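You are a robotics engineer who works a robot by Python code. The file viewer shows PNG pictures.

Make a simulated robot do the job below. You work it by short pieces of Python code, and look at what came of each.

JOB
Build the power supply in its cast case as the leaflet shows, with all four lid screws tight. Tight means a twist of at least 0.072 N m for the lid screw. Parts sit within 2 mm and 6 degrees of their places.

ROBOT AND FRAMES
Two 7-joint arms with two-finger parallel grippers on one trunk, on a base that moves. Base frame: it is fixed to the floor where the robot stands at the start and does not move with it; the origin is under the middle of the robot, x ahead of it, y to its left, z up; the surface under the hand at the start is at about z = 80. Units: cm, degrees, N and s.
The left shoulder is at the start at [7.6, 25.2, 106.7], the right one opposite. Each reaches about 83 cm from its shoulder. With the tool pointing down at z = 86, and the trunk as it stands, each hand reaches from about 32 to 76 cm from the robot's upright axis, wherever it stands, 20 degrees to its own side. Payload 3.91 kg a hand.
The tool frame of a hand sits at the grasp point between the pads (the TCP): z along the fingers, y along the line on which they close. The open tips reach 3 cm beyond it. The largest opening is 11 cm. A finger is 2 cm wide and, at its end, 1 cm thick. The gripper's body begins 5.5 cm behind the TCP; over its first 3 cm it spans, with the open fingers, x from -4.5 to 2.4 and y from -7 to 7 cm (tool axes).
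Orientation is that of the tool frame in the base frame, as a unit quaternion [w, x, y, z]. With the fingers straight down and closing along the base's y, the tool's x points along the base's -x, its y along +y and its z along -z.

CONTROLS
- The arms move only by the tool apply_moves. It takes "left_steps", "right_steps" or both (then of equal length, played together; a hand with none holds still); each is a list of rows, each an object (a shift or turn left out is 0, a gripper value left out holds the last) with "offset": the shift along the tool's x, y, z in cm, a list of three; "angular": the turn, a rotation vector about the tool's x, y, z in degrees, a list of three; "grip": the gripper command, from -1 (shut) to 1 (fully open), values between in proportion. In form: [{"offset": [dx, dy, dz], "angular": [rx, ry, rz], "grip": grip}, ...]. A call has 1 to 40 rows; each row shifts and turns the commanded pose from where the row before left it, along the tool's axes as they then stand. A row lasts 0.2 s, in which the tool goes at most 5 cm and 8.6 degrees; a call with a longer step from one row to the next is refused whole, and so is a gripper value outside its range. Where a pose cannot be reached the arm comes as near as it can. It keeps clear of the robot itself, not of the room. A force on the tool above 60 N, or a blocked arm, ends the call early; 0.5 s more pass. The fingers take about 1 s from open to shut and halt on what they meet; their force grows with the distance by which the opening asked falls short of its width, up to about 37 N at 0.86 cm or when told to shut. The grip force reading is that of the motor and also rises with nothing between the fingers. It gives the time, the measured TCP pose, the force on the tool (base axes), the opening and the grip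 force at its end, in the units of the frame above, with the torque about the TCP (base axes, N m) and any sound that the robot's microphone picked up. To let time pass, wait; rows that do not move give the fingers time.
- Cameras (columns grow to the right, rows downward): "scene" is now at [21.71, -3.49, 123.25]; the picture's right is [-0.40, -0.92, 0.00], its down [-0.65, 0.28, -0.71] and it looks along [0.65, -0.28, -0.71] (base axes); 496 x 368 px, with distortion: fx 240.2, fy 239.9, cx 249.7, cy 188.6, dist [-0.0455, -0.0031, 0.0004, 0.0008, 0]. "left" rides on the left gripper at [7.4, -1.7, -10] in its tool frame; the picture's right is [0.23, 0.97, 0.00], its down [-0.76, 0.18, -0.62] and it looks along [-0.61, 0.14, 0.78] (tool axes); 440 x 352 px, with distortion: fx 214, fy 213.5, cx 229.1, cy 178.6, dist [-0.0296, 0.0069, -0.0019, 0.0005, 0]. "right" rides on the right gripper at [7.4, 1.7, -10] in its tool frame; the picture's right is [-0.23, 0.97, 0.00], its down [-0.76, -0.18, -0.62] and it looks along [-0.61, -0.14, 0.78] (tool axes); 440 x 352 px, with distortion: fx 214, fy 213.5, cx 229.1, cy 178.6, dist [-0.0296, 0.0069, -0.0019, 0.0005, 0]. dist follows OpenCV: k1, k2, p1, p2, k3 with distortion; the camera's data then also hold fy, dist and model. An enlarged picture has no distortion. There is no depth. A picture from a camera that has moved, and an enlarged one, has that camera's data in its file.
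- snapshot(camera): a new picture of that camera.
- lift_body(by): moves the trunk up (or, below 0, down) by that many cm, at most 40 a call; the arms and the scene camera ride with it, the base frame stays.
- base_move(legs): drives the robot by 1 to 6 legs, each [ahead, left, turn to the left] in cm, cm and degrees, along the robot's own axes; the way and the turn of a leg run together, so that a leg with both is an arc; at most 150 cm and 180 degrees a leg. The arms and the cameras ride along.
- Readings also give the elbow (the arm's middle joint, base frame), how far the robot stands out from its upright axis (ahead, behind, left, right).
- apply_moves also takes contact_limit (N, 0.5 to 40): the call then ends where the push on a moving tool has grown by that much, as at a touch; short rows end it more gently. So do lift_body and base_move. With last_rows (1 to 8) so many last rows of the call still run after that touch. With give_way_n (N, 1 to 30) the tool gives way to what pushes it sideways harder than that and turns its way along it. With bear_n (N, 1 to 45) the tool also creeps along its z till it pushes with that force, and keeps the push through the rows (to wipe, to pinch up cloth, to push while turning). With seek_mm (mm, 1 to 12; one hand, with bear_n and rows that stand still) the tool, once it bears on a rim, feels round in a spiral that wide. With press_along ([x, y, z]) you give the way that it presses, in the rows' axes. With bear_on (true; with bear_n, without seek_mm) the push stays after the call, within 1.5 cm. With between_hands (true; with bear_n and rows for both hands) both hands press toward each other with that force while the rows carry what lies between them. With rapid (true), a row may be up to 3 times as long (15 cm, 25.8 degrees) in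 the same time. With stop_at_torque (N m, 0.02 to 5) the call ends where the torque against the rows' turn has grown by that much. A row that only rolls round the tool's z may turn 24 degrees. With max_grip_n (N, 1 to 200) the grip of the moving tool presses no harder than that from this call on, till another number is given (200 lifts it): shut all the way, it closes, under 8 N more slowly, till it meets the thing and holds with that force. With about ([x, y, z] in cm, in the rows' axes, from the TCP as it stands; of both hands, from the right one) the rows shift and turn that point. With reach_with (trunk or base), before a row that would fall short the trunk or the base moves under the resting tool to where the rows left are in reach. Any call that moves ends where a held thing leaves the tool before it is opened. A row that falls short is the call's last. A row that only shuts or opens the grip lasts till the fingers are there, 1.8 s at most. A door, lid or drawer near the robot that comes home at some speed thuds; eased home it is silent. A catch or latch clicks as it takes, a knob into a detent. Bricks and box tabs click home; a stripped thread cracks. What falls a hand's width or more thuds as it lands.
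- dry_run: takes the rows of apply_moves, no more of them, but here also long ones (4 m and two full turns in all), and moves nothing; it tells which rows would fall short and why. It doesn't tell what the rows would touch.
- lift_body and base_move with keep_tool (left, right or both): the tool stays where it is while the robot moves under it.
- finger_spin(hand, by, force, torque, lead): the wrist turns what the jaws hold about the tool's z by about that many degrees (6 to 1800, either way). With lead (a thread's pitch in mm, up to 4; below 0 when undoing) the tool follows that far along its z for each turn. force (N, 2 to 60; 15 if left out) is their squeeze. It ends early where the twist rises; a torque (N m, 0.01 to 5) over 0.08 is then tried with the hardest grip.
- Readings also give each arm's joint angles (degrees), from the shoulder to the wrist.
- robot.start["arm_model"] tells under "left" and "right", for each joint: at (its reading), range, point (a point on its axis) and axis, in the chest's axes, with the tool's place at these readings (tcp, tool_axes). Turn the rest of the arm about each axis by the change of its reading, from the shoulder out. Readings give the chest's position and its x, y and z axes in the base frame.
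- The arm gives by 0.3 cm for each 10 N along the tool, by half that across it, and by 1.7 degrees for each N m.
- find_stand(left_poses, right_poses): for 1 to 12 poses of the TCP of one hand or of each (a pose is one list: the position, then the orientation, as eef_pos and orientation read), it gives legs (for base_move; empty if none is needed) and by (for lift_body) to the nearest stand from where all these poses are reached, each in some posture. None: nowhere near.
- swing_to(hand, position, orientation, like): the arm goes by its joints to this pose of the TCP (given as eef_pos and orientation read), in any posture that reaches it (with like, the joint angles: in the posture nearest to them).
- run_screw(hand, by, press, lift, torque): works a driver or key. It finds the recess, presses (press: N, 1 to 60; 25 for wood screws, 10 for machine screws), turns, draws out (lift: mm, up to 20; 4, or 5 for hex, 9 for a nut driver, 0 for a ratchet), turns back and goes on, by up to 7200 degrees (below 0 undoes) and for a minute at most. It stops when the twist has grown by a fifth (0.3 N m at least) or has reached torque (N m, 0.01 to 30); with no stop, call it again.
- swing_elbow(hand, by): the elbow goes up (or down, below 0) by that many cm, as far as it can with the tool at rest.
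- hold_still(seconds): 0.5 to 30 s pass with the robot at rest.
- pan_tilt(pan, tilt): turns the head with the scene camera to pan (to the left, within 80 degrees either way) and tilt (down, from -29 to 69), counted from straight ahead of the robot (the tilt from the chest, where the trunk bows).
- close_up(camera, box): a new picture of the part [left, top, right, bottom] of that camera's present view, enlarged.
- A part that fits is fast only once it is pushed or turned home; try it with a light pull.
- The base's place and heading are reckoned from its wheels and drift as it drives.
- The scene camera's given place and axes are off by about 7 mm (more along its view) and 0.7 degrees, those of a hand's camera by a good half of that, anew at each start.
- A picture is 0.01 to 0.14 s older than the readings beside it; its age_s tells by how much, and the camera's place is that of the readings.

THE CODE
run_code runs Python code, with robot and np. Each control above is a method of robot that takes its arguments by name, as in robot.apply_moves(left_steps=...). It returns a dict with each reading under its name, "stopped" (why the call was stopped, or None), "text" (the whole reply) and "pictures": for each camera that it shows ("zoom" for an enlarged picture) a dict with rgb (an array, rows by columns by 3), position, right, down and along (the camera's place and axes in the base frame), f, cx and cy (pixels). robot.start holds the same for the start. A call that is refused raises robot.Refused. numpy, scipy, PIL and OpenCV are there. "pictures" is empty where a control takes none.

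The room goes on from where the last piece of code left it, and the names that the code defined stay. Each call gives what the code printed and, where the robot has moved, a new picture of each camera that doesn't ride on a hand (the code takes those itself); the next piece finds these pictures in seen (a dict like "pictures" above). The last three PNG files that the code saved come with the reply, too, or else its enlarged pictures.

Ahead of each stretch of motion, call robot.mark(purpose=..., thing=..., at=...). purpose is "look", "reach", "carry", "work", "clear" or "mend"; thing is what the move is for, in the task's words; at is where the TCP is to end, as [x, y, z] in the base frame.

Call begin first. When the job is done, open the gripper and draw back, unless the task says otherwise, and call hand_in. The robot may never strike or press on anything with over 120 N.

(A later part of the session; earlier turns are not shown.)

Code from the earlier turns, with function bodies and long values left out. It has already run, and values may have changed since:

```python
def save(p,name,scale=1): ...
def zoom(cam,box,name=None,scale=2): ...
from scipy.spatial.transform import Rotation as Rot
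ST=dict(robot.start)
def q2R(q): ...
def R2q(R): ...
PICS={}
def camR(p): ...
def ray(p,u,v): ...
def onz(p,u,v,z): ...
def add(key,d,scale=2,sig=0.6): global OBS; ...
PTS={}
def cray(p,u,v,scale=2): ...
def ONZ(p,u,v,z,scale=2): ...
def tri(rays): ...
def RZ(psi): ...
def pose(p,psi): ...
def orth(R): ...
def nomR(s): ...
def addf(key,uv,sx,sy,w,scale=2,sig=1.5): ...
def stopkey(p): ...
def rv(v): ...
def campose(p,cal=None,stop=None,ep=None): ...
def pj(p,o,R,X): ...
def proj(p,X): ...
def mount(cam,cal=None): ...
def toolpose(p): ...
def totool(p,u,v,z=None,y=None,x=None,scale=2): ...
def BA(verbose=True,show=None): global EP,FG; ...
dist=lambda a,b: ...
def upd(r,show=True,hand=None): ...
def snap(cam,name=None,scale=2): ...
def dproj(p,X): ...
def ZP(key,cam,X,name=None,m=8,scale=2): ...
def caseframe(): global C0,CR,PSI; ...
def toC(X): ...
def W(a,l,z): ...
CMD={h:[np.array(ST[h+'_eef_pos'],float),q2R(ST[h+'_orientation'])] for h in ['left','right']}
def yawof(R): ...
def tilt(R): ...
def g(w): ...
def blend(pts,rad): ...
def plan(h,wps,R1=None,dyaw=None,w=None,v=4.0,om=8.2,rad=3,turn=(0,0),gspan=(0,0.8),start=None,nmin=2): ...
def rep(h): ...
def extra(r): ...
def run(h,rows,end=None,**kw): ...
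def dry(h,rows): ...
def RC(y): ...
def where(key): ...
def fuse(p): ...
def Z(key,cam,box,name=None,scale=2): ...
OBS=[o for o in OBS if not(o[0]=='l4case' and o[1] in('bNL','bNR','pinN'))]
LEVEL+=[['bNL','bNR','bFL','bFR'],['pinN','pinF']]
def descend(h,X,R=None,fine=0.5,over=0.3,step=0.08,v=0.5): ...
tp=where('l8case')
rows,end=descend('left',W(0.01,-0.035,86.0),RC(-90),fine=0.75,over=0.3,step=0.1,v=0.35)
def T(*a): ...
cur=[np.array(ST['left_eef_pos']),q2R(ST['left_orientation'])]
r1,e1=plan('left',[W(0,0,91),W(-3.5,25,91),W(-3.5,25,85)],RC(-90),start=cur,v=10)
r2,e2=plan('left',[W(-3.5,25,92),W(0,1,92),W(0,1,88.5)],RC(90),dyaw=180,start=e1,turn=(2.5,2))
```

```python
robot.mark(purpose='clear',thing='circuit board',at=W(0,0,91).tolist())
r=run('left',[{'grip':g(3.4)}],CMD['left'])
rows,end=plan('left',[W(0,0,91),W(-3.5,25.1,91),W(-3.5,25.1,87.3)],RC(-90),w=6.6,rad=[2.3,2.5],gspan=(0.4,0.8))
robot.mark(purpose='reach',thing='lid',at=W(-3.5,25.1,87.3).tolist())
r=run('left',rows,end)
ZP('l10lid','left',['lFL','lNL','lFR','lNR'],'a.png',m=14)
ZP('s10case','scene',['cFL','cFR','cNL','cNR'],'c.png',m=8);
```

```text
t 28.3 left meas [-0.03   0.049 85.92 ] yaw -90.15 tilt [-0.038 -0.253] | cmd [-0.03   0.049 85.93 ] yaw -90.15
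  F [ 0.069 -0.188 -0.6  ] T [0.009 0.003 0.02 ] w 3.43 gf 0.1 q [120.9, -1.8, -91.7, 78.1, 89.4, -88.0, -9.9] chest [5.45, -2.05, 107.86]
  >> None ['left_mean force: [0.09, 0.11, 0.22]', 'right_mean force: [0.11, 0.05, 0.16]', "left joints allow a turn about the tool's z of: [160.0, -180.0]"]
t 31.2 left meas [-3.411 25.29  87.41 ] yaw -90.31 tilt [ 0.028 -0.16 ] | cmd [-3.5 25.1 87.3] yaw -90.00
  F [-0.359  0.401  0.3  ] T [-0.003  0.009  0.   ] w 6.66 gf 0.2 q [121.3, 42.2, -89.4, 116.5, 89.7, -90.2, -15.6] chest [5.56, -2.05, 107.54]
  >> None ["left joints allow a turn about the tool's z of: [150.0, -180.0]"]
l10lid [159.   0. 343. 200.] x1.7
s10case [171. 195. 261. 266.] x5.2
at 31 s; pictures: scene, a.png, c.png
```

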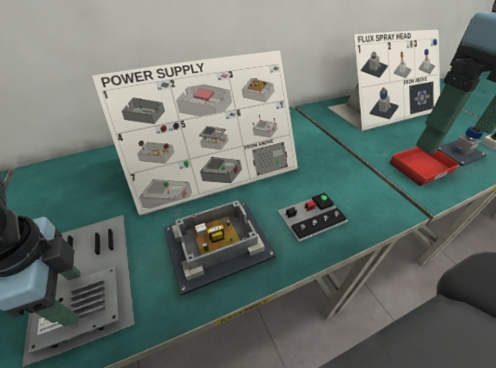

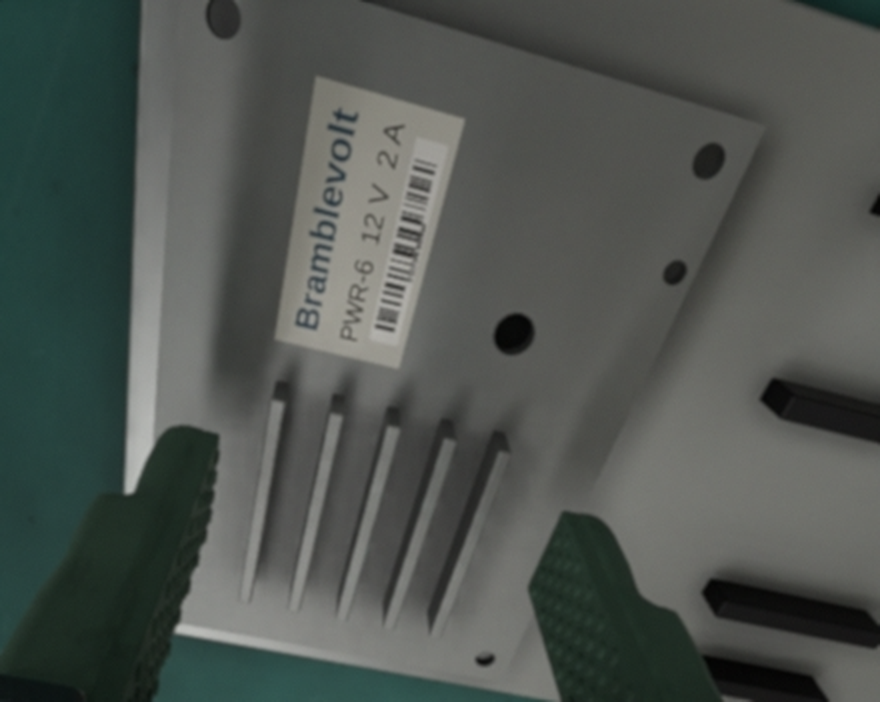

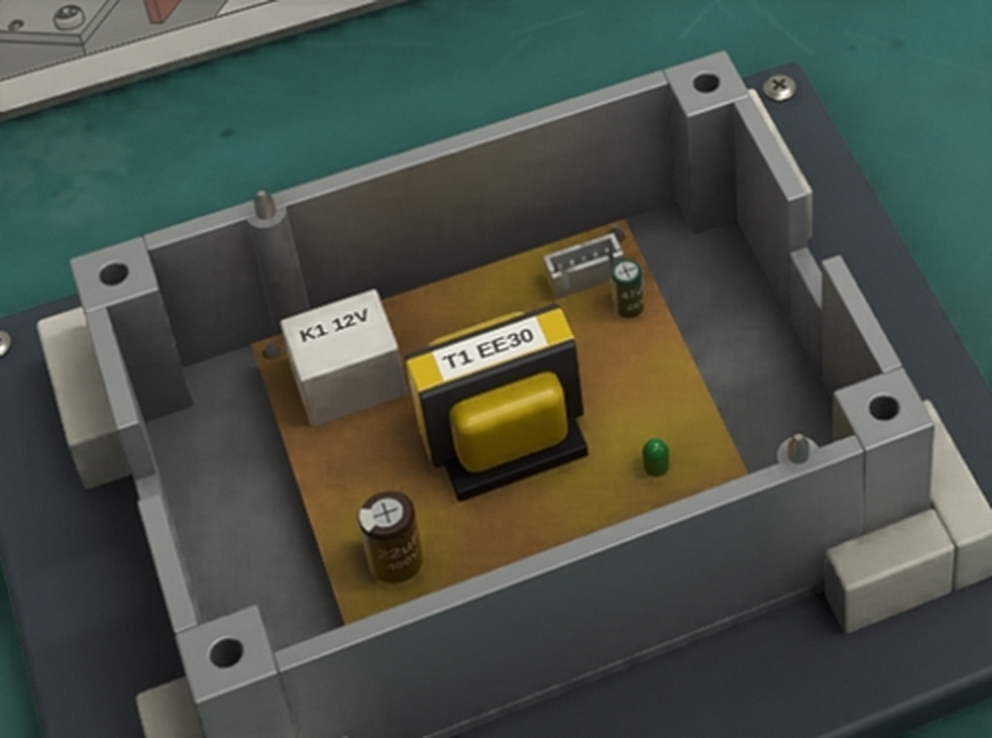

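```python
add('l10lid',dict(lNL=(223.5,17),lFL=(709,160.5),lpF=(675,272),lH=(514.5,333),finNL=(278,400),finFL=(504,450),finNR=(246,600),finFR=(436,634)),sig=0.7)
CMD['right']=[np.array(ST['right_eef_pos'],float),q2R(ST['right_orientation'])];rep('right')
rows,end=plan('right',[W(0.02,-22.52,92),W(0.02,-22.52,86.4)],RC(-90),w=2.6,rad=5,turn=(0,2))
rows+=[{}]
if 'every row' in dry('right',rows):
    robot.mark(purpose='reach',thing='red grommet',at=W(0.02,-22.52,84.05).tolist())
    r=run('right',rows,end)
    snap('right','a.png')
    ZP('r11g','right',[W(0,-22.5,82),W(-1.5,-21.5,83.4),W(1.5,-23.5,83.4),W(0,-21.4,80.2)],'b.png',m=10)
    ZP('r11C','right',['sc1','sc4','uFL','uNL',W(0,-26.4,82)],'c.png',m=10)
```

```text
t 31.2 right meas [-15.538 -28.01  110.28 ] yaw -0.23 tilt [0. 0.] | cmd [-15.538 -28.01  110.28 ] yaw -0.23
  F [-0.034  0.094 -0.3  ] T [-0.032 -0.001  0.01 ] w 10.98 gf 0.1 q [37.6, 117.4, 24.0, 122.0, 129.1, -97.9, 39.4] chest [5.56, -2.05, 107.54]
16 rows: every row is in reach
t 34.6 right meas [ -0.062 -22.521  86.11 ] yaw -89.90 tilt [ 0.057 -0.319] | cmd [  0.02 -22.52  86.4 ] yaw -90.00
  F [0.154 0.163 0.6  ] T [ 0.054 -0.002  0.02 ] w 2.55 gf 0.1 q [-16.8, 135.9, 30.5, 109.5, 111.3, -56.8, 133.5] chest [5.51, -2.05, 107.82]
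  >> None ["right joints allow a turn about the tool's z of: [40.0, -310.0]"]
r11g [184. 102. 255. 163.] x5.7
r11C [ 85.   0. 244. 195.] x1.8
at 35 s; pictures: scene, a.png, b.png, c.png
```

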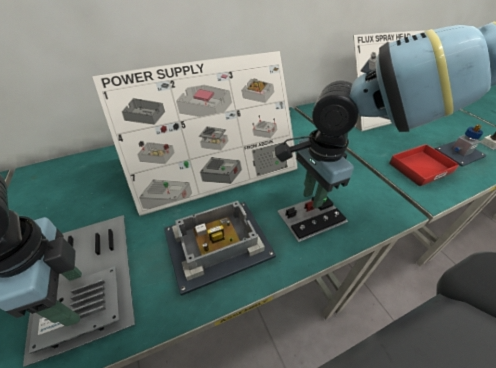

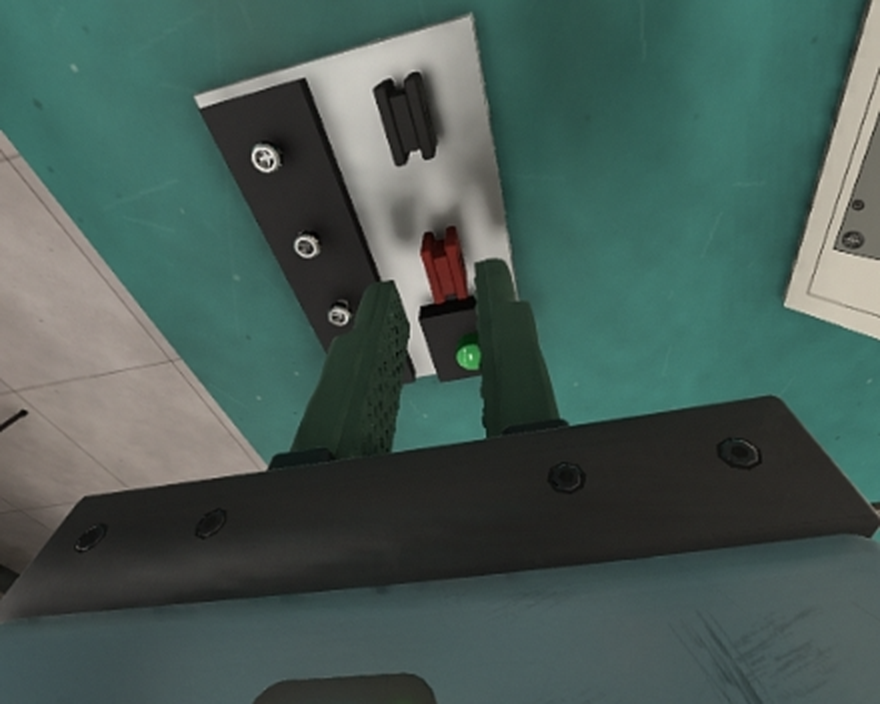

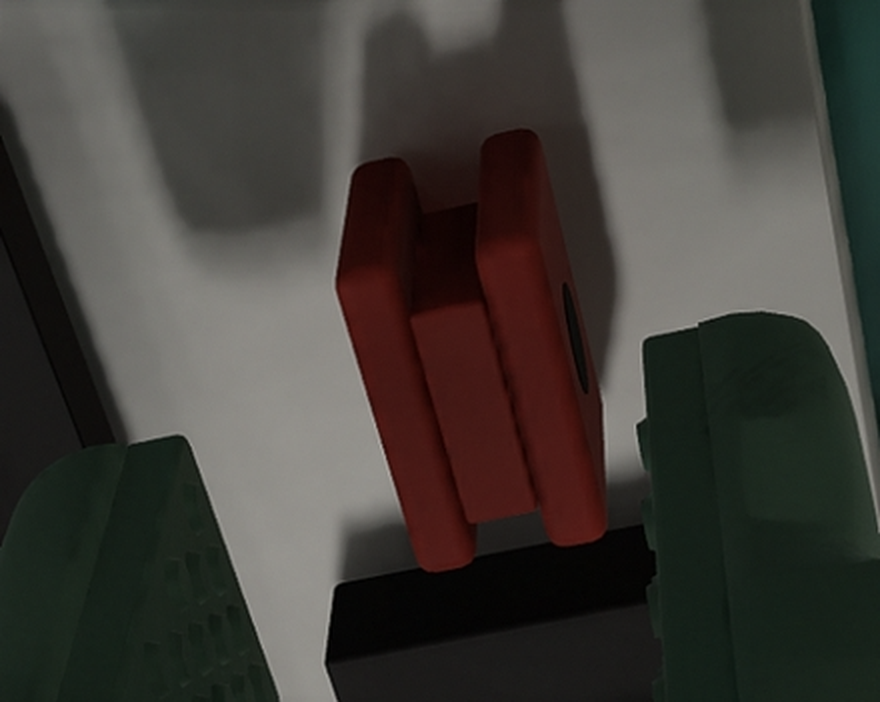

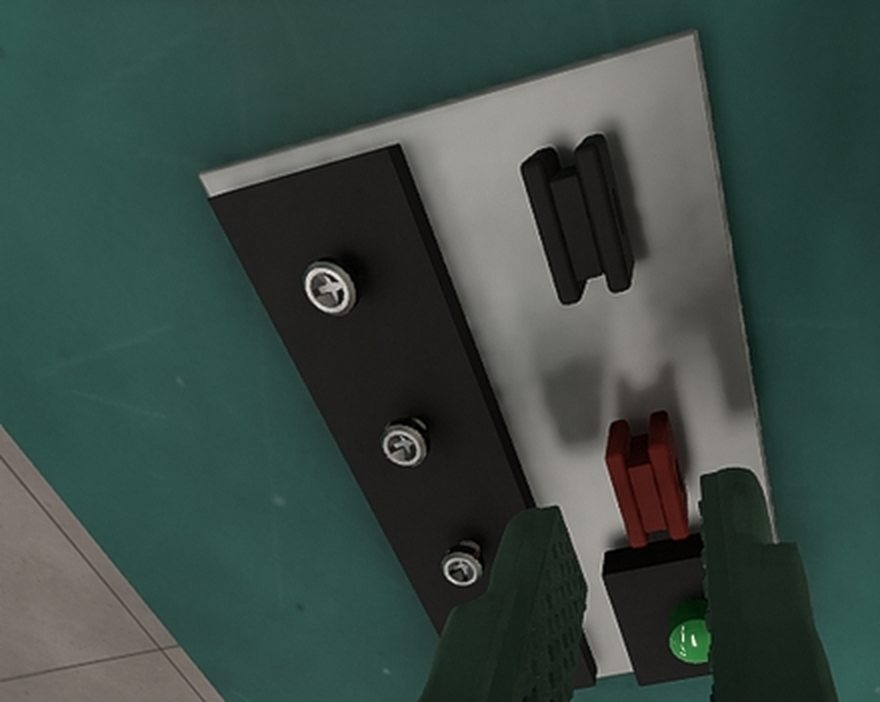

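```python
add('r11C',dict(sc1=(328,289),sc2=(403,447),sc3=(461,570),uNL=(198,176),uFL=(696,32),gkFL=(578,174),gkFR=(603,273)),sig=0.8)
add('r11g',dict(grFL=(484,303),grFR=(536,511),grNL=(412,313),grNR=(468,522)),sig=1.2)
add('s0gr',dict(grFL=(537,305),grFR=(645,298),gkFL=(177,321),gkFR=(285,314)),sig=1.5)
add('r1C',dict(grFL=(493,553),grFR=(407,567),gkFL=(780,495),gkFR=(695,510),grNL=(488,529),grNR=(402,544)),sig=1.5)
add('s1C',dict(grFL=(415,185),grFR=(485,158),gkFL=(180,268),gkFR=(252,240)),sig=1.5)
addf('r11g',(186,433),1,-1,2.55);addf('r11g',(642,337),1,1,2.55)
LEVEL+=[['grFL','grFR','grNL','grNR','gkFL','gkFR']]
BA();caseframe();tp=where('r11g')
for n in ['grFL','grFR','grNL','grNR','gkFL','gkFR','sc1','sc2','sc3','sc4','uNL']: print(n,toC(n))
zt=PTS['grFL'][2]
print([toC(ONZ('r11g',*uv,zt)) for uv in [(484,303),(536,511),(412,313),(468,522),(336,283),(536,242),(607,535),(420,565)]])
print([toC(ONZ('r11g',477,204,z)) for z in (80.5,80.6,80.7)])
ZP('r11s','right',['sc2','sc3'],'a.png',m=12);ZP('r11k','right',['gkFL','gkFR'],'b.png',m=20);
```

```text
chi2 249.5 914 333 {'scene': array([ 0.061,  0.761, -0.017,  0.621,  0.422, -0.068]), 'left': array([-0.445,  0.077,  0.25 ,  0.2  ,  0.082, -0.374]), 'right': array([ 0.552,  0.01 ,  0.395,  0.41 ,  0.218, -0.349])} EP [-0.078 -0.025  0.129] FG [0.981 0.071 2.988]
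  outlier ('s0A', 'pNR') [-1.707  0.589]
  outlier ('r0A', 'pNR') [0.363 2.419]
  outlier ('l0case', 'bFL') [-2.652  0.051]
vis [ -0.088 -22.609  86.348] yaw -90.04 tilt [ 0.09  -0.292] | cmd [  0.02  -22.513  86.4  ] yaw -90.01 stop [-0.033 -0.     0.068  0.     0.021  0.015]
grFL [  0.288 -21.798  82.11 ]
grFR [  0.275 -23.296  82.112]
grNL [ -0.159 -21.772  82.11 ]
grNR [ -0.179 -23.282  82.108]
gkFL [  0.31  -16.765  82.109]
gkFR [  0.304 -18.245  82.113]
sc1 [ -4.5   -17.478  81.82 ]
sc2 [ -4.496 -20.487  81.818]
sc3 [ -4.497 -23.486  81.82 ]
sc4 [ -4.493 -26.496  81.819]
uNL [ -6.56  -15.43   80.218]
[array([  0.289, -21.803,  82.11 ]), array([  0.274, -23.295,  82.11 ]), array([ -0.16 , -21.769,  82.11 ]), array([ -0.178, -23.276,  82.11 ]), array([ -0.563, -21.475,  82.11 ]), array([  0.69 , -21.487,  82.11 ]), array([  0.689, -23.573,  82.11 ]), array([ -0.567, -23.522,  82.11 ])]
[array([  0.202, -21.828,  80.5  ]), array([  0.214, -21.787,  80.6  ]), array([  0.226, -21.747,  80.7  ])]
r11s [140. 110. 181. 169.] x5.9
r11k [181.  25. 228.  93.] x5.1
at 35 s; pictures: a.png, b.png
```

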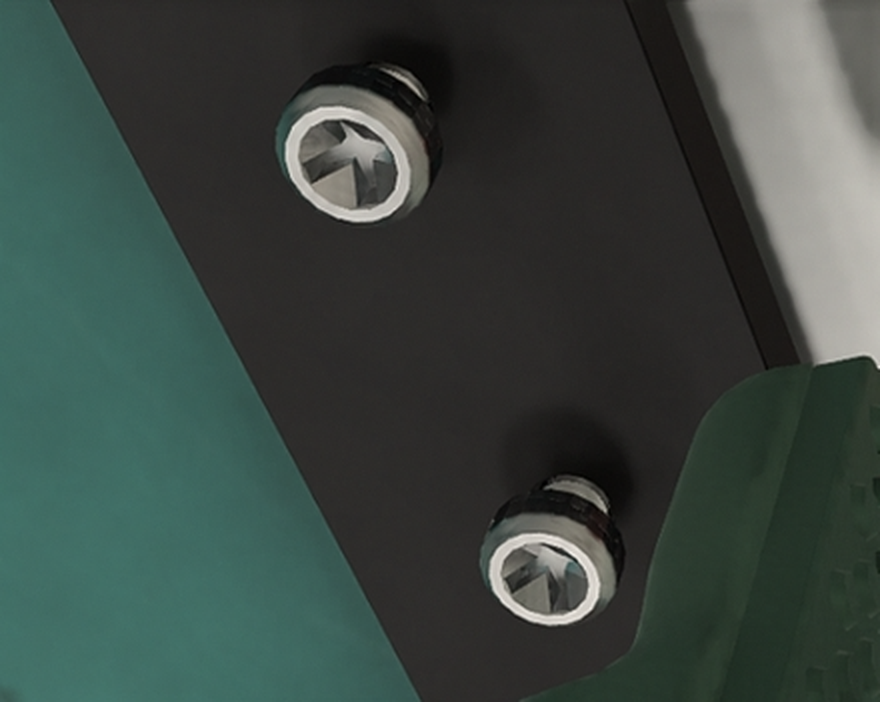

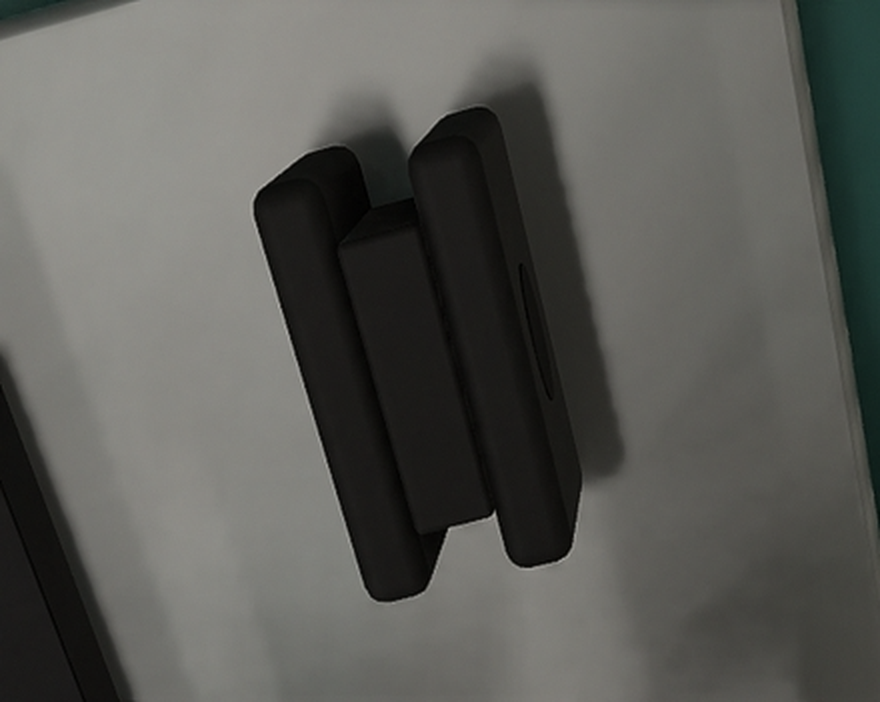

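```python
add('r11s',dict(sc2=(348.5,164),sc3=(544,580)),sig=0.7)
def halfR(Ra,Rb): return Ra@Rot.from_rotvec(0.5*Rot.from_matrix(Ra.T@Rb).as_rotvec()).as_matrix()
def sync(key):
    h=PICS[key]['cam'];tp=where(key)
    CMD[h]=[tp[0],halfR(CMD[h][1],halfR(tp[1],q2R(ST[h+'_orientation'])))];return tp
BA(False);caseframe();sync('r11g')
G0=toC(np.mean([PTS[n] for n in ['grFL','grFR','grNL','grNR']],0));print(G0)
rows,end=plan('right',[W(G0[0],G0[1],G0[2]+1.9)],RC(-90),v=1.0)
r=run('right',rows+[{'grip':-1}],end,max_grip_n=25)
def TP(h,*xs): return [np.array(ST[h+'_eef_pos'])+q2R(ST[h+'_orientation'])@np.array(x,float) for x in xs]
ZP('r12g','right',TP('right',(1.2,1.5,3.8),(1.2,-1.5,3.8),(-1.2,1,1.9),(-1.2,-1,1.9)),'b.png',m=8)
ZP('r12C','right',['sc1','sc3','uFL','uNL'],'c.png',m=10);
```

```text
vis [ -0.09  -22.608  86.332] yaw -90.04 tilt [ 0.101 -0.269] | cmd [  0.021 -22.514  86.4  ] yaw -90.01 stop [-0.038 -0.002  0.055  0.018  0.004  0.017]
[  0.057 -22.528  82.109]
t 37.1 right meas [  0.101 -22.434  84.01 ] yaw -89.90 tilt [0.131 0.188] | cmd [  0.057 -22.528  84.009] yaw -90.00
  F [ 0.197 -0.248  0.1  ] T [0.025 0.02  0.   ] w 1.21 gf 21.9 q [-21.9, 134.1, 33.6, 109.0, 107.1, -56.5, 135.3] chest [5.51, -2.02, 107.77]
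  >> None ["right joints allow a turn about the tool's z of: [40.0, -310.0]"]
r12g [188. 111. 248. 179.] x5.1
r12C [ 67.   0. 246. 187.] x1.8
at 37 s; pictures: scene, b.png, c.png
```

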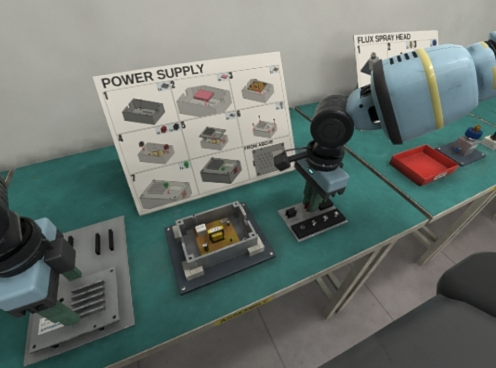

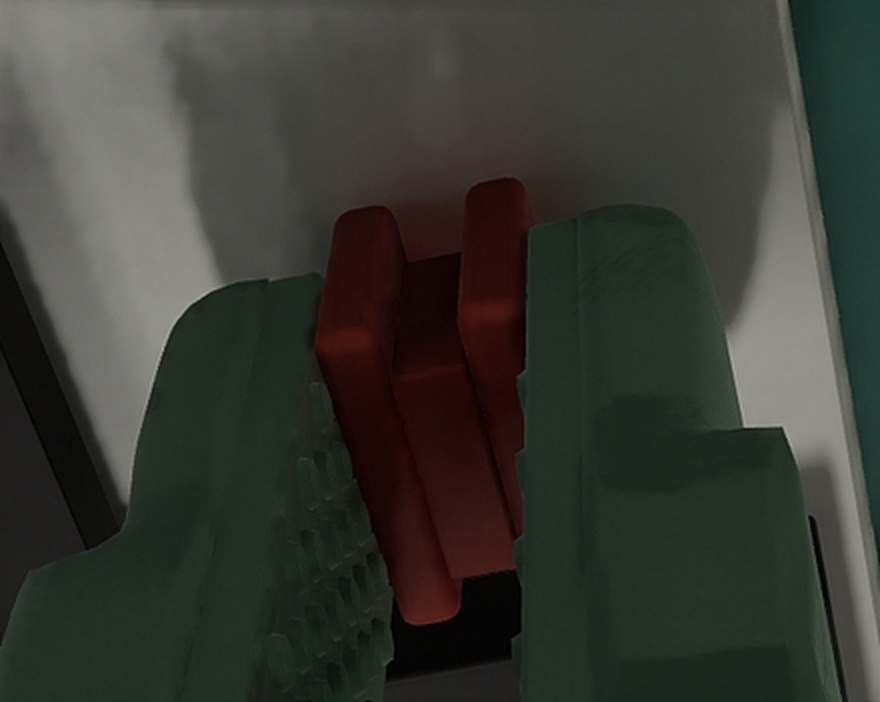

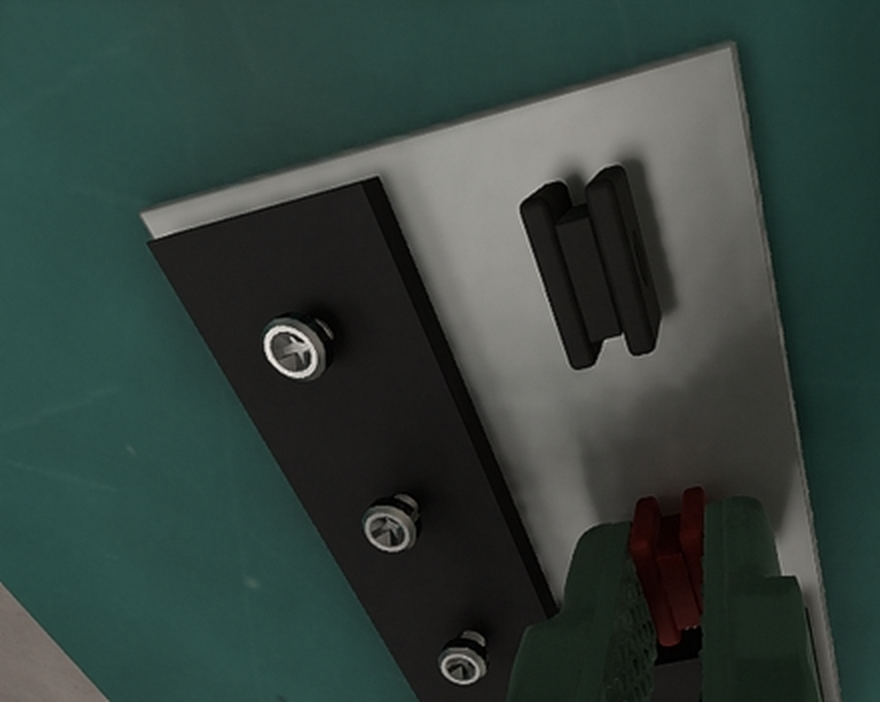

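```python
add('r12C',dict(sc1=(292,352),sc2=(387.5,532),sc3=(461,670),uNL=(139,214),uFL=(733,44),gkFL=(588,216),gkFR=(619,334)),sig=0.7)
BA(False);caseframe();tp=where('r12g')
print([totool('r12g',*uv,z=tp[0][2]-PTS['grFL'][2]) for uv in [(393,378),(467,366),(452,579)]])
rows,end=plan('right',[W(G0[0],G0[1],90.6),W(0,-6.49,91),W(0,-6.49,89.45)],RC(0),rad=[4,1.4],turn=(2,1),v=3)
rows+=[{}]
if 'every row' in dry('right',rows):
    robot.mark(purpose='carry',thing='red grommet',at=W(0,-6.49,87.0).tolist())
    r=run('right',rows,end)
    ZP('r13g','right',TP('right',(2.2,1.5,4.4),(2.2,-1.5,4.4),(-1.5,1,1.9),(-1.5,-1,1.9)),'a.png',m=8)
    ZP('r13case','right',['cNR','cNL','cFR','pinF','fNR'],'b.png',m=12)
    ZP('s13g','scene',['cNR','cFR','pinN',W(0,-6.5,87.5)],'c.png',m=8)
```

```text
vis [  0.063 -22.526  84.027] yaw -90.07 tilt [0.16  0.156] | cmd [  0.066 -22.531  84.009] yaw -89.99 stop [ 0.011 -0.026 -0.027  0.006 -0.044  0.021]
[array([ 0.711, -0.211,  1.901]), array([0.693, 0.245, 1.901]), array([-0.801, -0.228,  1.901])]
16 rows: every row is in reach
t 40.5 right meas [ 0.125 -6.527 89.61 ] yaw 0.02 tilt [0.113 0.02 ] | cmd [-0.   -6.49 89.45] yaw -0.00
  F [ 0.248  0.197 -0.1  ] T [-0.013  0.006  0.02 ] w 1.21 gf 21.7 q [-37.2, 145.7, 66.8, 107.5, 103.5, -74.6, 67.5] chest [5.52, -2.02, 107.73]
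  >> None ["right joints allow a turn about the tool's z of: [100.0, -240.0]"]
r13g [185.  97. 249. 186.] x3.9
r13case [157.   9. 438. 192.] x1.5
s13g [228. 196. 261. 246.] x7.4
at 41 s; pictures: scene, a.png, b.png, c.png
```

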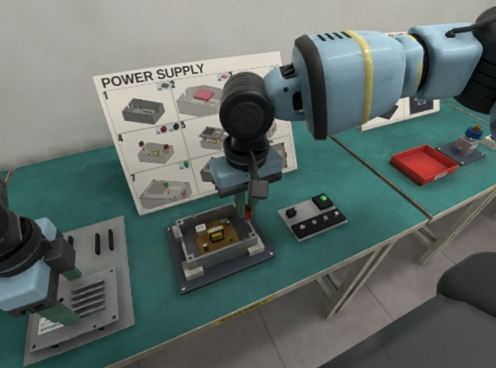

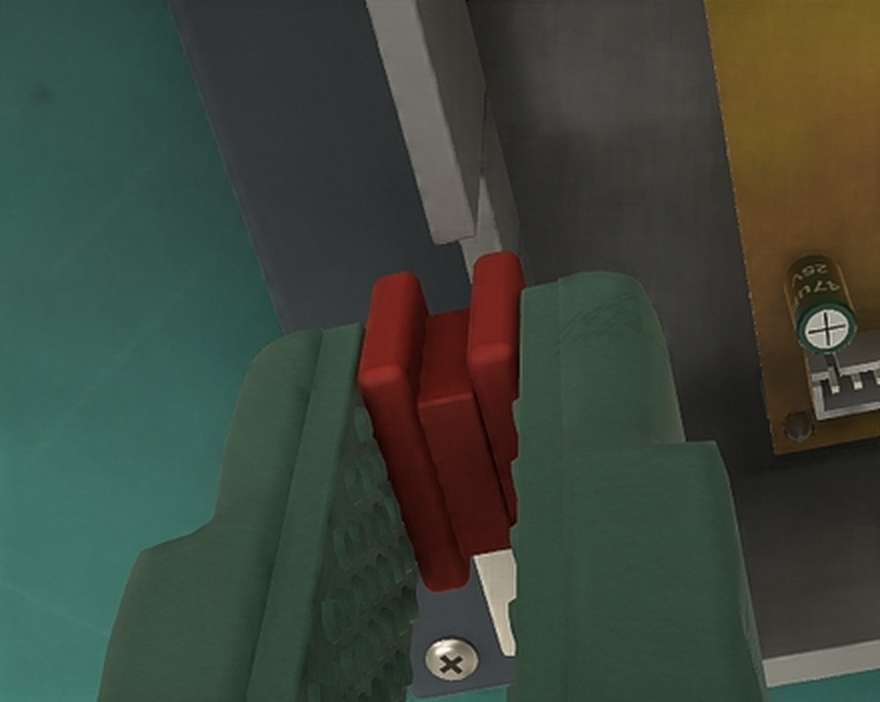

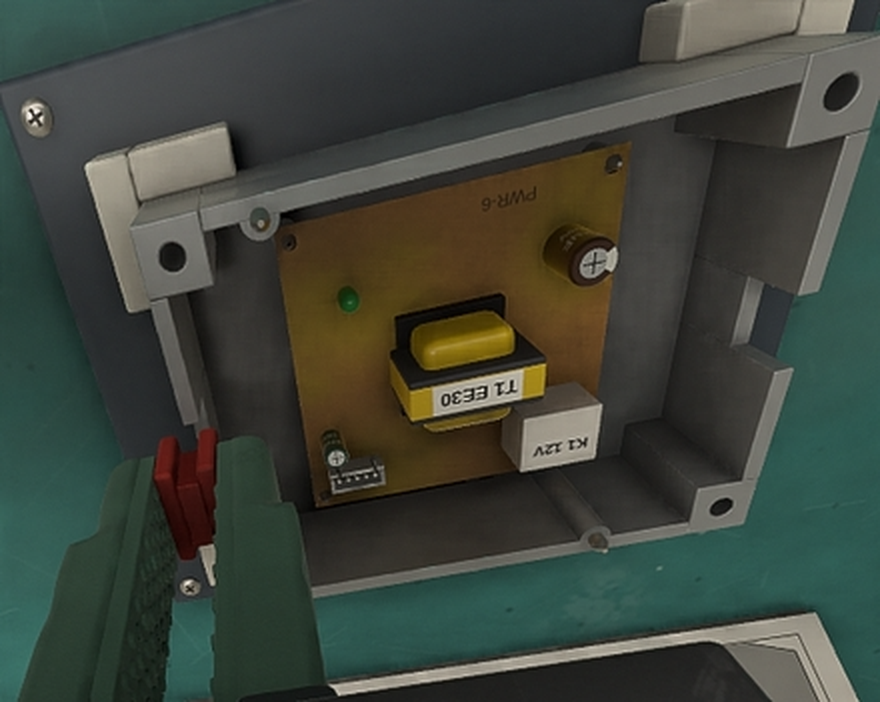

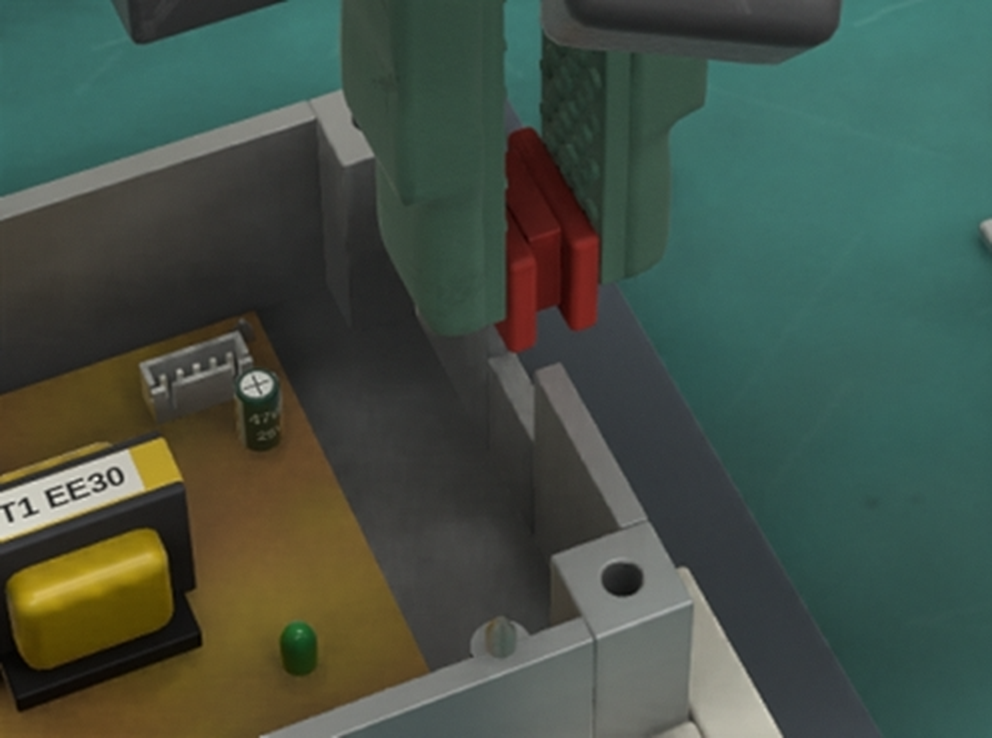

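```python
add('r13case',dict(cNR=(172,256.5),cNL=(841.5,92),cFL=(721.5,506),fNR=(35.5,118),fFR=(190,588),pinN=(260,225),pinF=(605,549),capB2=(595,263)),sig=0.6)
add('r13g',dict(fFR=(451.5,664),capG2=(827,327),nRo=(435,246),nRi=(477,236),x13a=(419,403),x13b=(475,395),x13c=(428,317)),sig=0.8)
add('s13g',dict(cNR=(622.5,578),pinN=(503,619),capG2=(257.5,384),nRo=(561,362),nRi=(534,372),x13a=(561,231),x13b=(529,240),x13c=(558,304)),sig=0.8)
add('s10case',dict(cFL=(114.5,274),cFR=(707,83),cNL=(226.5,653),cNR=(884,407),fFR=(780,85),capB2=(386,513),capG2=(627,270.5)))
BA();caseframe();tp=where('r13g')
for n in ['nRo','nRi','x13a','x13b','x13c','capB2','capG2','capB','capG','bhNR']: print(n,toC(n),tp[1].T@(PTS[n]-tp[0]))
print([totool('r13g',*uv,z=1.9) for uv in [(419,403),(475,395),(464,555)]],totool('r13g',428,317,z=3.5))
```

```text
chi2 265.8 1016 378 {'scene': array([ 0.049,  0.726, -0.021,  0.591,  0.428, -0.069]), 'left': array([-0.444,  0.086,  0.245,  0.23 ,  0.078, -0.367]), 'right': array([ 0.539,  0.008,  0.398,  0.404,  0.267, -0.345])} EP [-0.065 -0.015  0.117] FG [0.981 0.071 2.988]
  outlier ('s0A', 'pNR') [-1.706  0.595]
  outlier ('r0A', 'pNR') [0.367 2.427]
  outlier ('l0case', 'bFL') [-2.651  0.044]
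vis [ 0.08  -6.547 89.559] yaw 0.03 tilt [0.11  0.223] | cmd [-0.002 -6.492 89.45 ] yaw 0.00 stop [-0.034  0.006 -0.046  0.003 -0.029  0.047]
nRo [-0.766 -6.698 85.081] [ 0.855 -0.169  4.476]
nRi [-0.774 -6.303 85.077] [0.862 0.226 4.481]
x13a [-0.592 -6.761 87.574] [ 0.676 -0.222  1.983]
x13b [-0.584 -6.306 87.608] [0.668 0.234 1.951]
x13c [-0.548 -6.767 86.024] [ 0.636 -0.234  3.533]
capB2 [-1.957  2.739 83.904] [2.044 9.265 5.687]
capG2 [ 1.701 -3.205 83.509] [-1.61   3.318  6.066]
capB [ 6.347 28.259 83.257] [-6.271 34.778  6.45 ]
capG [12.292 31.961 82.812] [-12.216  38.475   6.921]
bhNR [ 5.431 26.747 81.653] [-5.35  33.261  8.046]
[array([ 0.72 , -0.203,  1.9  ]), array([0.693, 0.246, 1.9  ]), array([-0.777, -0.216,  1.9  ])] [ 0.655 -0.233  3.5  ]
at 41 s; pictures: none, as the robot has not moved
```

```python
sync('r13g');ZT=C0[2];print(ZT)
r1,e=plan('right',[W(-0.10,-6.503,ZT+3.95)],RC(0),v=0.3)
r2,end=plan('right',[W(-0.10,-6.503,ZT+1.7)],v=0.16,start=e)
r=run('right',r1+r2,end,contact_limit=7);print(len(r1),len(r2))
ZP('r14g','right',TP('right',(2.2,1.5,4.4),(2.2,-1.5,4.4),(-1.5,1,1.9),(-1.5,-1,1.9)),'a.png',m=8)
ZP('s14g','scene',['cNR','cFR','pinN',W(0,-6.5,87.5)],'c.png',m=8);
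```

```text
vis [ 0.08  -6.547 89.559] yaw 0.03 tilt [0.11  0.223] | cmd [-0.002 -6.492 89.45 ] yaw 0.00 stop [-0.034  0.006 -0.046  0.003 -0.029  0.047]
85.13808214727676
t 45.8 right meas [-0.042 -6.514 87.   ] yaw 0.02 tilt [0.093 0.133] | cmd [-0.042 -6.514 87.   ] yaw 0.02
  F [ 0.222 -0.025  0.7  ] T [-0.009 -0.003  0.01 ] w 1.21 gf 21.9 q [-39.1, 146.2, 64.8, 108.0, 101.1, -71.8, 68.7] chest [5.51, -2.02, 107.73]
  >> stopped in row 22 (right hand): the force on the tool changed by as much as was asked; the commanded pose now lies on the row's line, as far along as the tool got ["right joints allow a turn about the tool's z of: [100.0, -240.0]", "stopped in row 22 (right hand): the force on the tool changed by as much as was asked; the commanded pose now lies on the row's line, as far along as the tool got"]
4 18
r14g [183.  96. 247. 184.] x3.9
s14g [228. 196. 261. 246.] x7.4
at 46 s; pictures: scene, a.png, c.png
```

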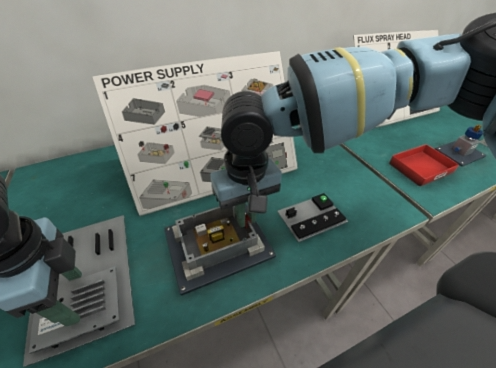

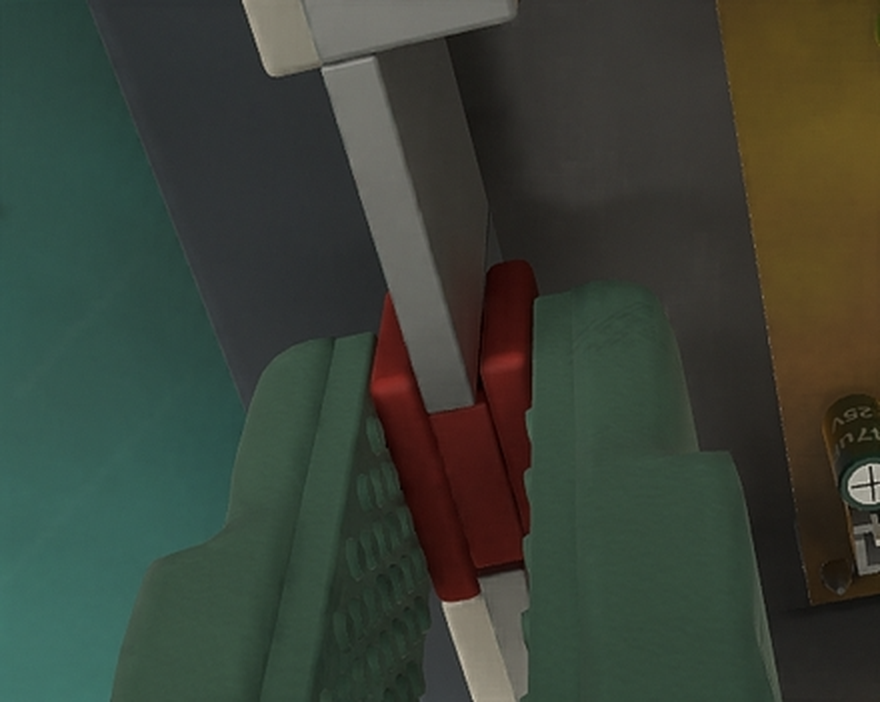

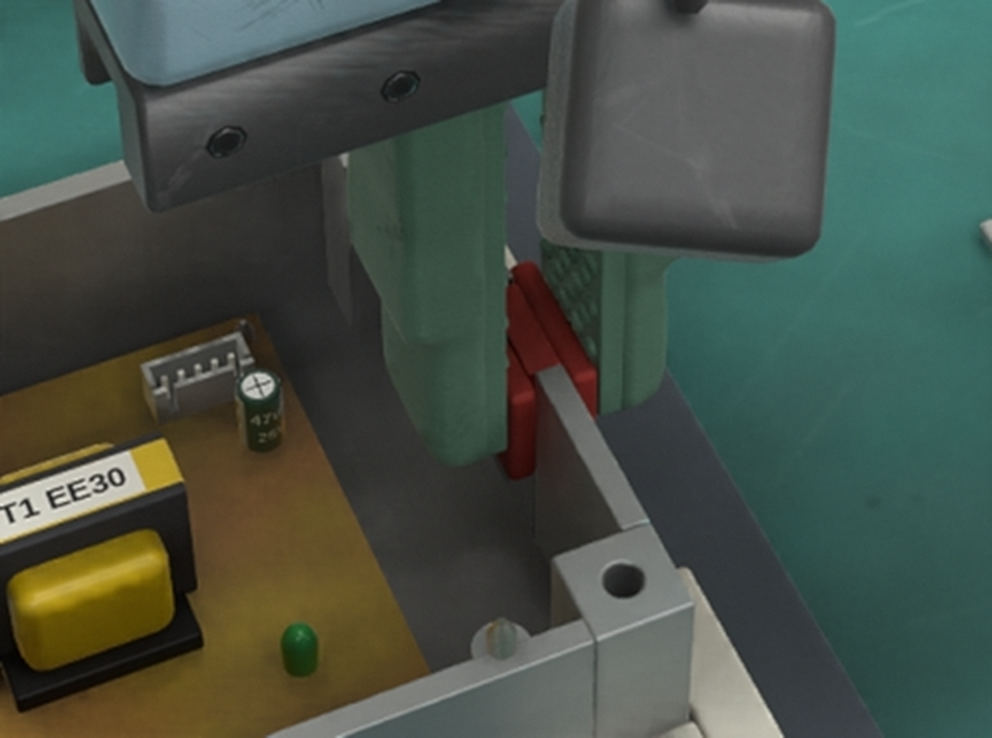

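```python
robot.mark(purpose='clear',thing='red grommet',at=W(0,-6.5,90).tolist())
r=run('right',[{'grip':g(2.4)}],CMD['right'])
K0=toC((PTS['gkFL']+PTS['gkFR'])/2)-[0.23,0,0];print(K0)
rows,end=plan('right',[W(-0.05,-6.5,90.4),W(K0[0],K0[1],90),W(K0[0],K0[1],86.2)],RC(-90),rad=[1.8,3],turn=(2,1),v=3)
rows+=[{}]
if 'every row' in dry('right',rows):
    robot.mark(purpose='reach',thing='black grommet',at=W(K0[0],K0[1],84.0).tolist())
    r=run('right',rows,end)
    ZP('r15g','right',[W(0,-17.5,82),W(-1.5,-16.5,83.2),W(1.5,-18.5,83.2),W(0,-16.4,80.2)],'a.png',m=10)
    ZP('r15C','right',['sc1','sc2','uFL','uNL',W(0,-26.4,82)],'b.png',m=10)
    ZP('s15case','scene',['cFL','cFR','cNL','cNR'],'c.png',m=8)
```

```text
t 46.4 right meas [-0.046 -6.505 87.   ] yaw 0.02 tilt [0.093 0.133] | cmd [-0.042 -6.514 87.   ] yaw 0.02
  F [-1.017  0.161  0.1  ] T [ 0.015  0.016 -0.01 ] w 2.4 gf 0.0 q [-39.1, 146.2, 64.8, 108.0, 101.0, -71.8, 68.7] chest [5.52, -2.02, 107.73]
  >> None ['left_mean force: [0.15, -0.06, 0.01]', 'right_mean force: [0.18, -0.18, 0.35]', "right joints allow a turn about the tool's z of: [100.0, -240.0]"]
[  0.068 -17.485  82.139]
16 rows: every row is in reach
t 49.8 right meas [  0.048 -17.404  86.21 ] yaw -90.14 tilt [-0.347  0.104] | cmd [  0.068 -17.485  86.2  ] yaw -90.00
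  F [ 0.24  -0.658  0.1  ] T [-0.02   0.025 -0.01 ] w 2.4 gf 0.0 q [-35.8, 130.9, 58.6, 110.2, 99.4, -72.1, 145.4] chest [5.59, -2.05, 107.82]
  >> None ["right joints allow a turn about the tool's z of: [30.0, -310.0]"]
r15g [184. 106. 253. 166.] x5.8
r15C [123.  87. 258. 229.] x2.4
s15case [171. 196. 261. 266.] x5.2
at 50 s; pictures: scene, a.png, b.png, c.png
```

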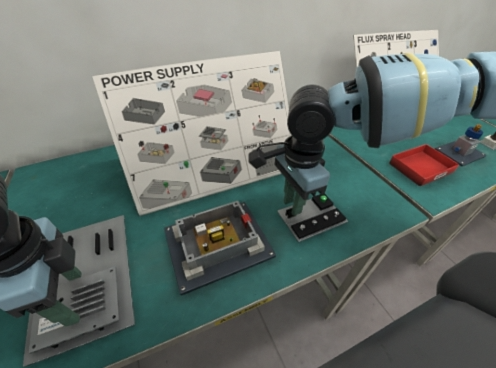

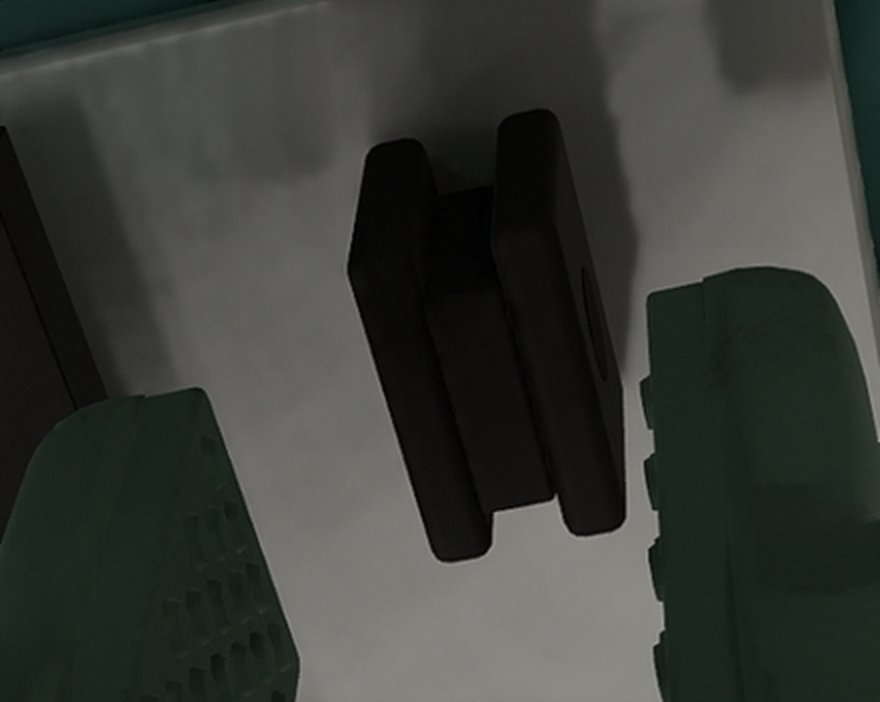

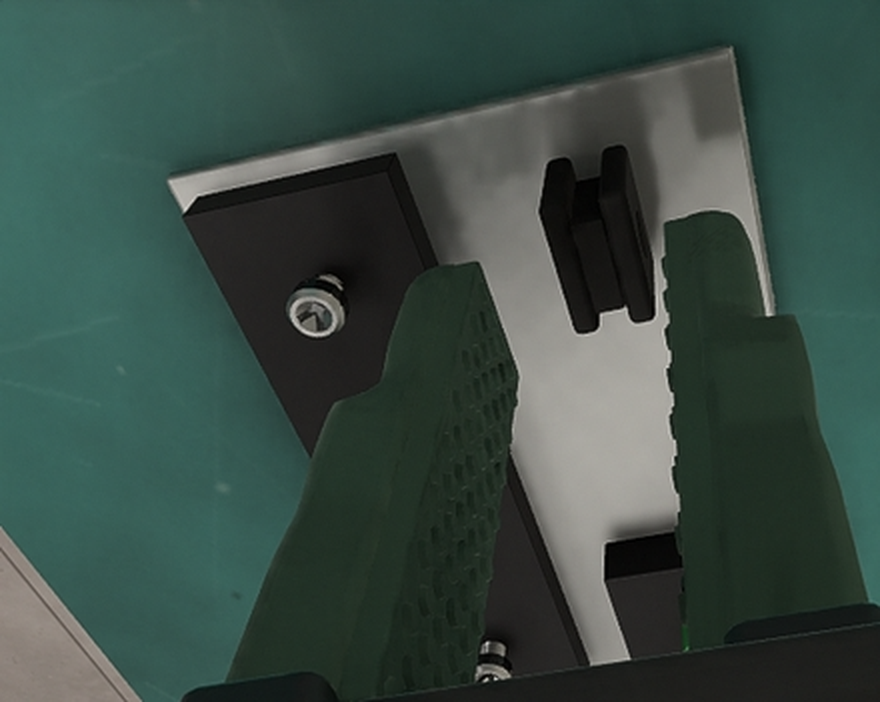

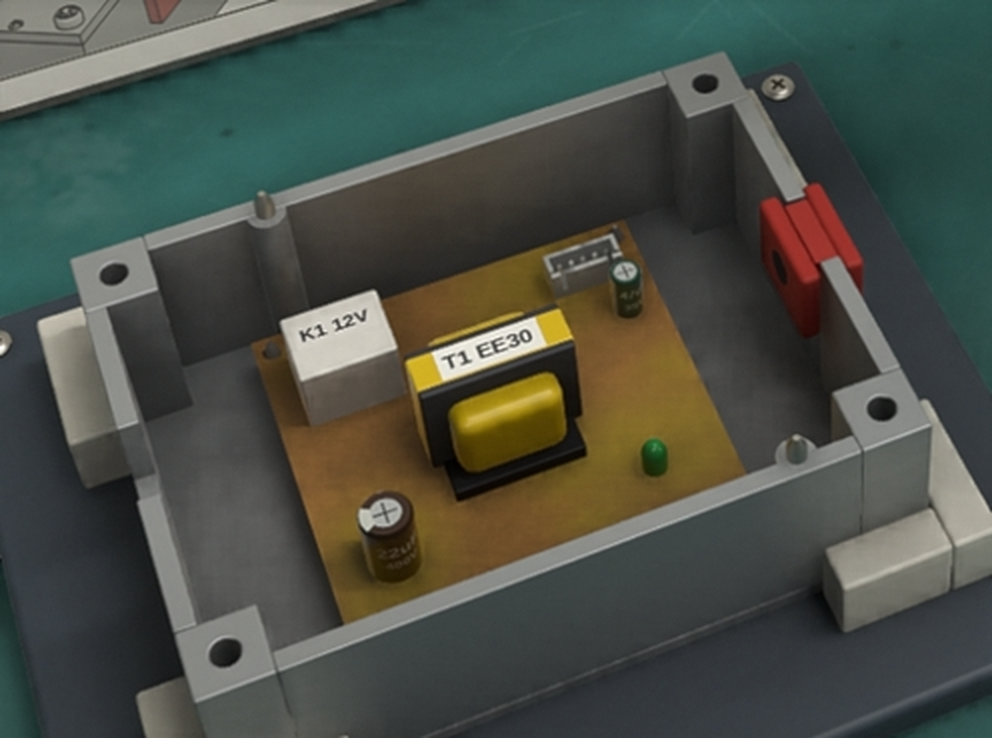

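```python
add('r15C',dict(sc1=(314,317),uNL=(167,180),uFL=(732,47)),sig=0.7)
add('r15g',dict(gkFL=(501,287),gkFR=(555,499)),sig=1.2)
BA(False);caseframe();tp=sync('r15g')
K0=toC((PTS['gkFL']+PTS['gkFR'])/2)-[0.23,0,0];print(K0)
rows,end=plan('right',[W(K0[0],K0[1]-0.03,K0[2]+1.9)],RC(-90),v=1.0)
r=run('right',rows+[{'grip':-1}],end,max_grip_n=25)
ZP('r16g','right',TP('right',(1.2,1.5,3.8),(1.2,-1.5,3.8),(-1.2,1,1.9),(-1.2,-1,1.9)),None,m=8)
if 1.1<ST['right_width']<1.35:
    rows,end=plan('right',[W(K0[0],K0[1],91),W(-0.03,6.5,91.2),W(-0.03,6.5,89.45)],RC(0),rad=[3,1.5],turn=(2,1),v=3.4)
    rows+=[{}]
    if 'every row' in dry('right',rows):
        robot.mark(purpose='carry',thing='black grommet',at=W(0,6.5,87.0).tolist())
        r=run('right',rows,end)
        ZP('r17g','right',TP('right',(2.2,1.5,4.4),(2.2,-1.5,4.4),(-1.5,1,1.9),(-1.5,-1,1.9)),'a.png',m=8)
        ZP('r17case','right',['cNR','cNL','cFR','pinF','fNL'],'b.png',m=12)
        ZP('s17g','scene',['cNL','cFL','pinF',W(0,6.5,87.5)],'c.png',m=8)
```

```text
vis [ -0.025 -17.45   86.218] yaw -90.21 tilt [-0.254  0.182] | cmd [  0.051 -17.486  86.2  ] yaw -90.02 stop [-0.102 -0.002 -0.057 -0.011  0.031 -0.114]
[  0.077 -17.487  82.141]
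t 51.9 right meas [  0.094 -17.606  84.08 ] yaw -90.07 tilt [ 0.188 -0.131] | cmd [  0.077 -17.517  84.041] yaw -90.00
  F [ 0.264  0.735 -0.5  ] T [0.003 0.022 0.01 ] w 1.2 gf 20.1 q [-37.7, 131.4, 57.1, 110.0, 97.0, -69.4, 146.1] chest [5.59, -2.05, 107.82]
  >> None ["right joints allow a turn about the tool's z of: [30.0, -310.0]"]
r16g [188. 115. 247. 182.] x5.1
16 rows: right hand would fall short: row 10, 11, 12, 13, 14 (row 10: joint 2 at its end (1 is at the shoulder); short by 2.6 cm and 8.0 degrees; another posture of the arm reaches the last pose; with reach_with the robot looks for a place from which the rows are in reach)
at 52 s; pictures: scene, 177_zoom.png
```

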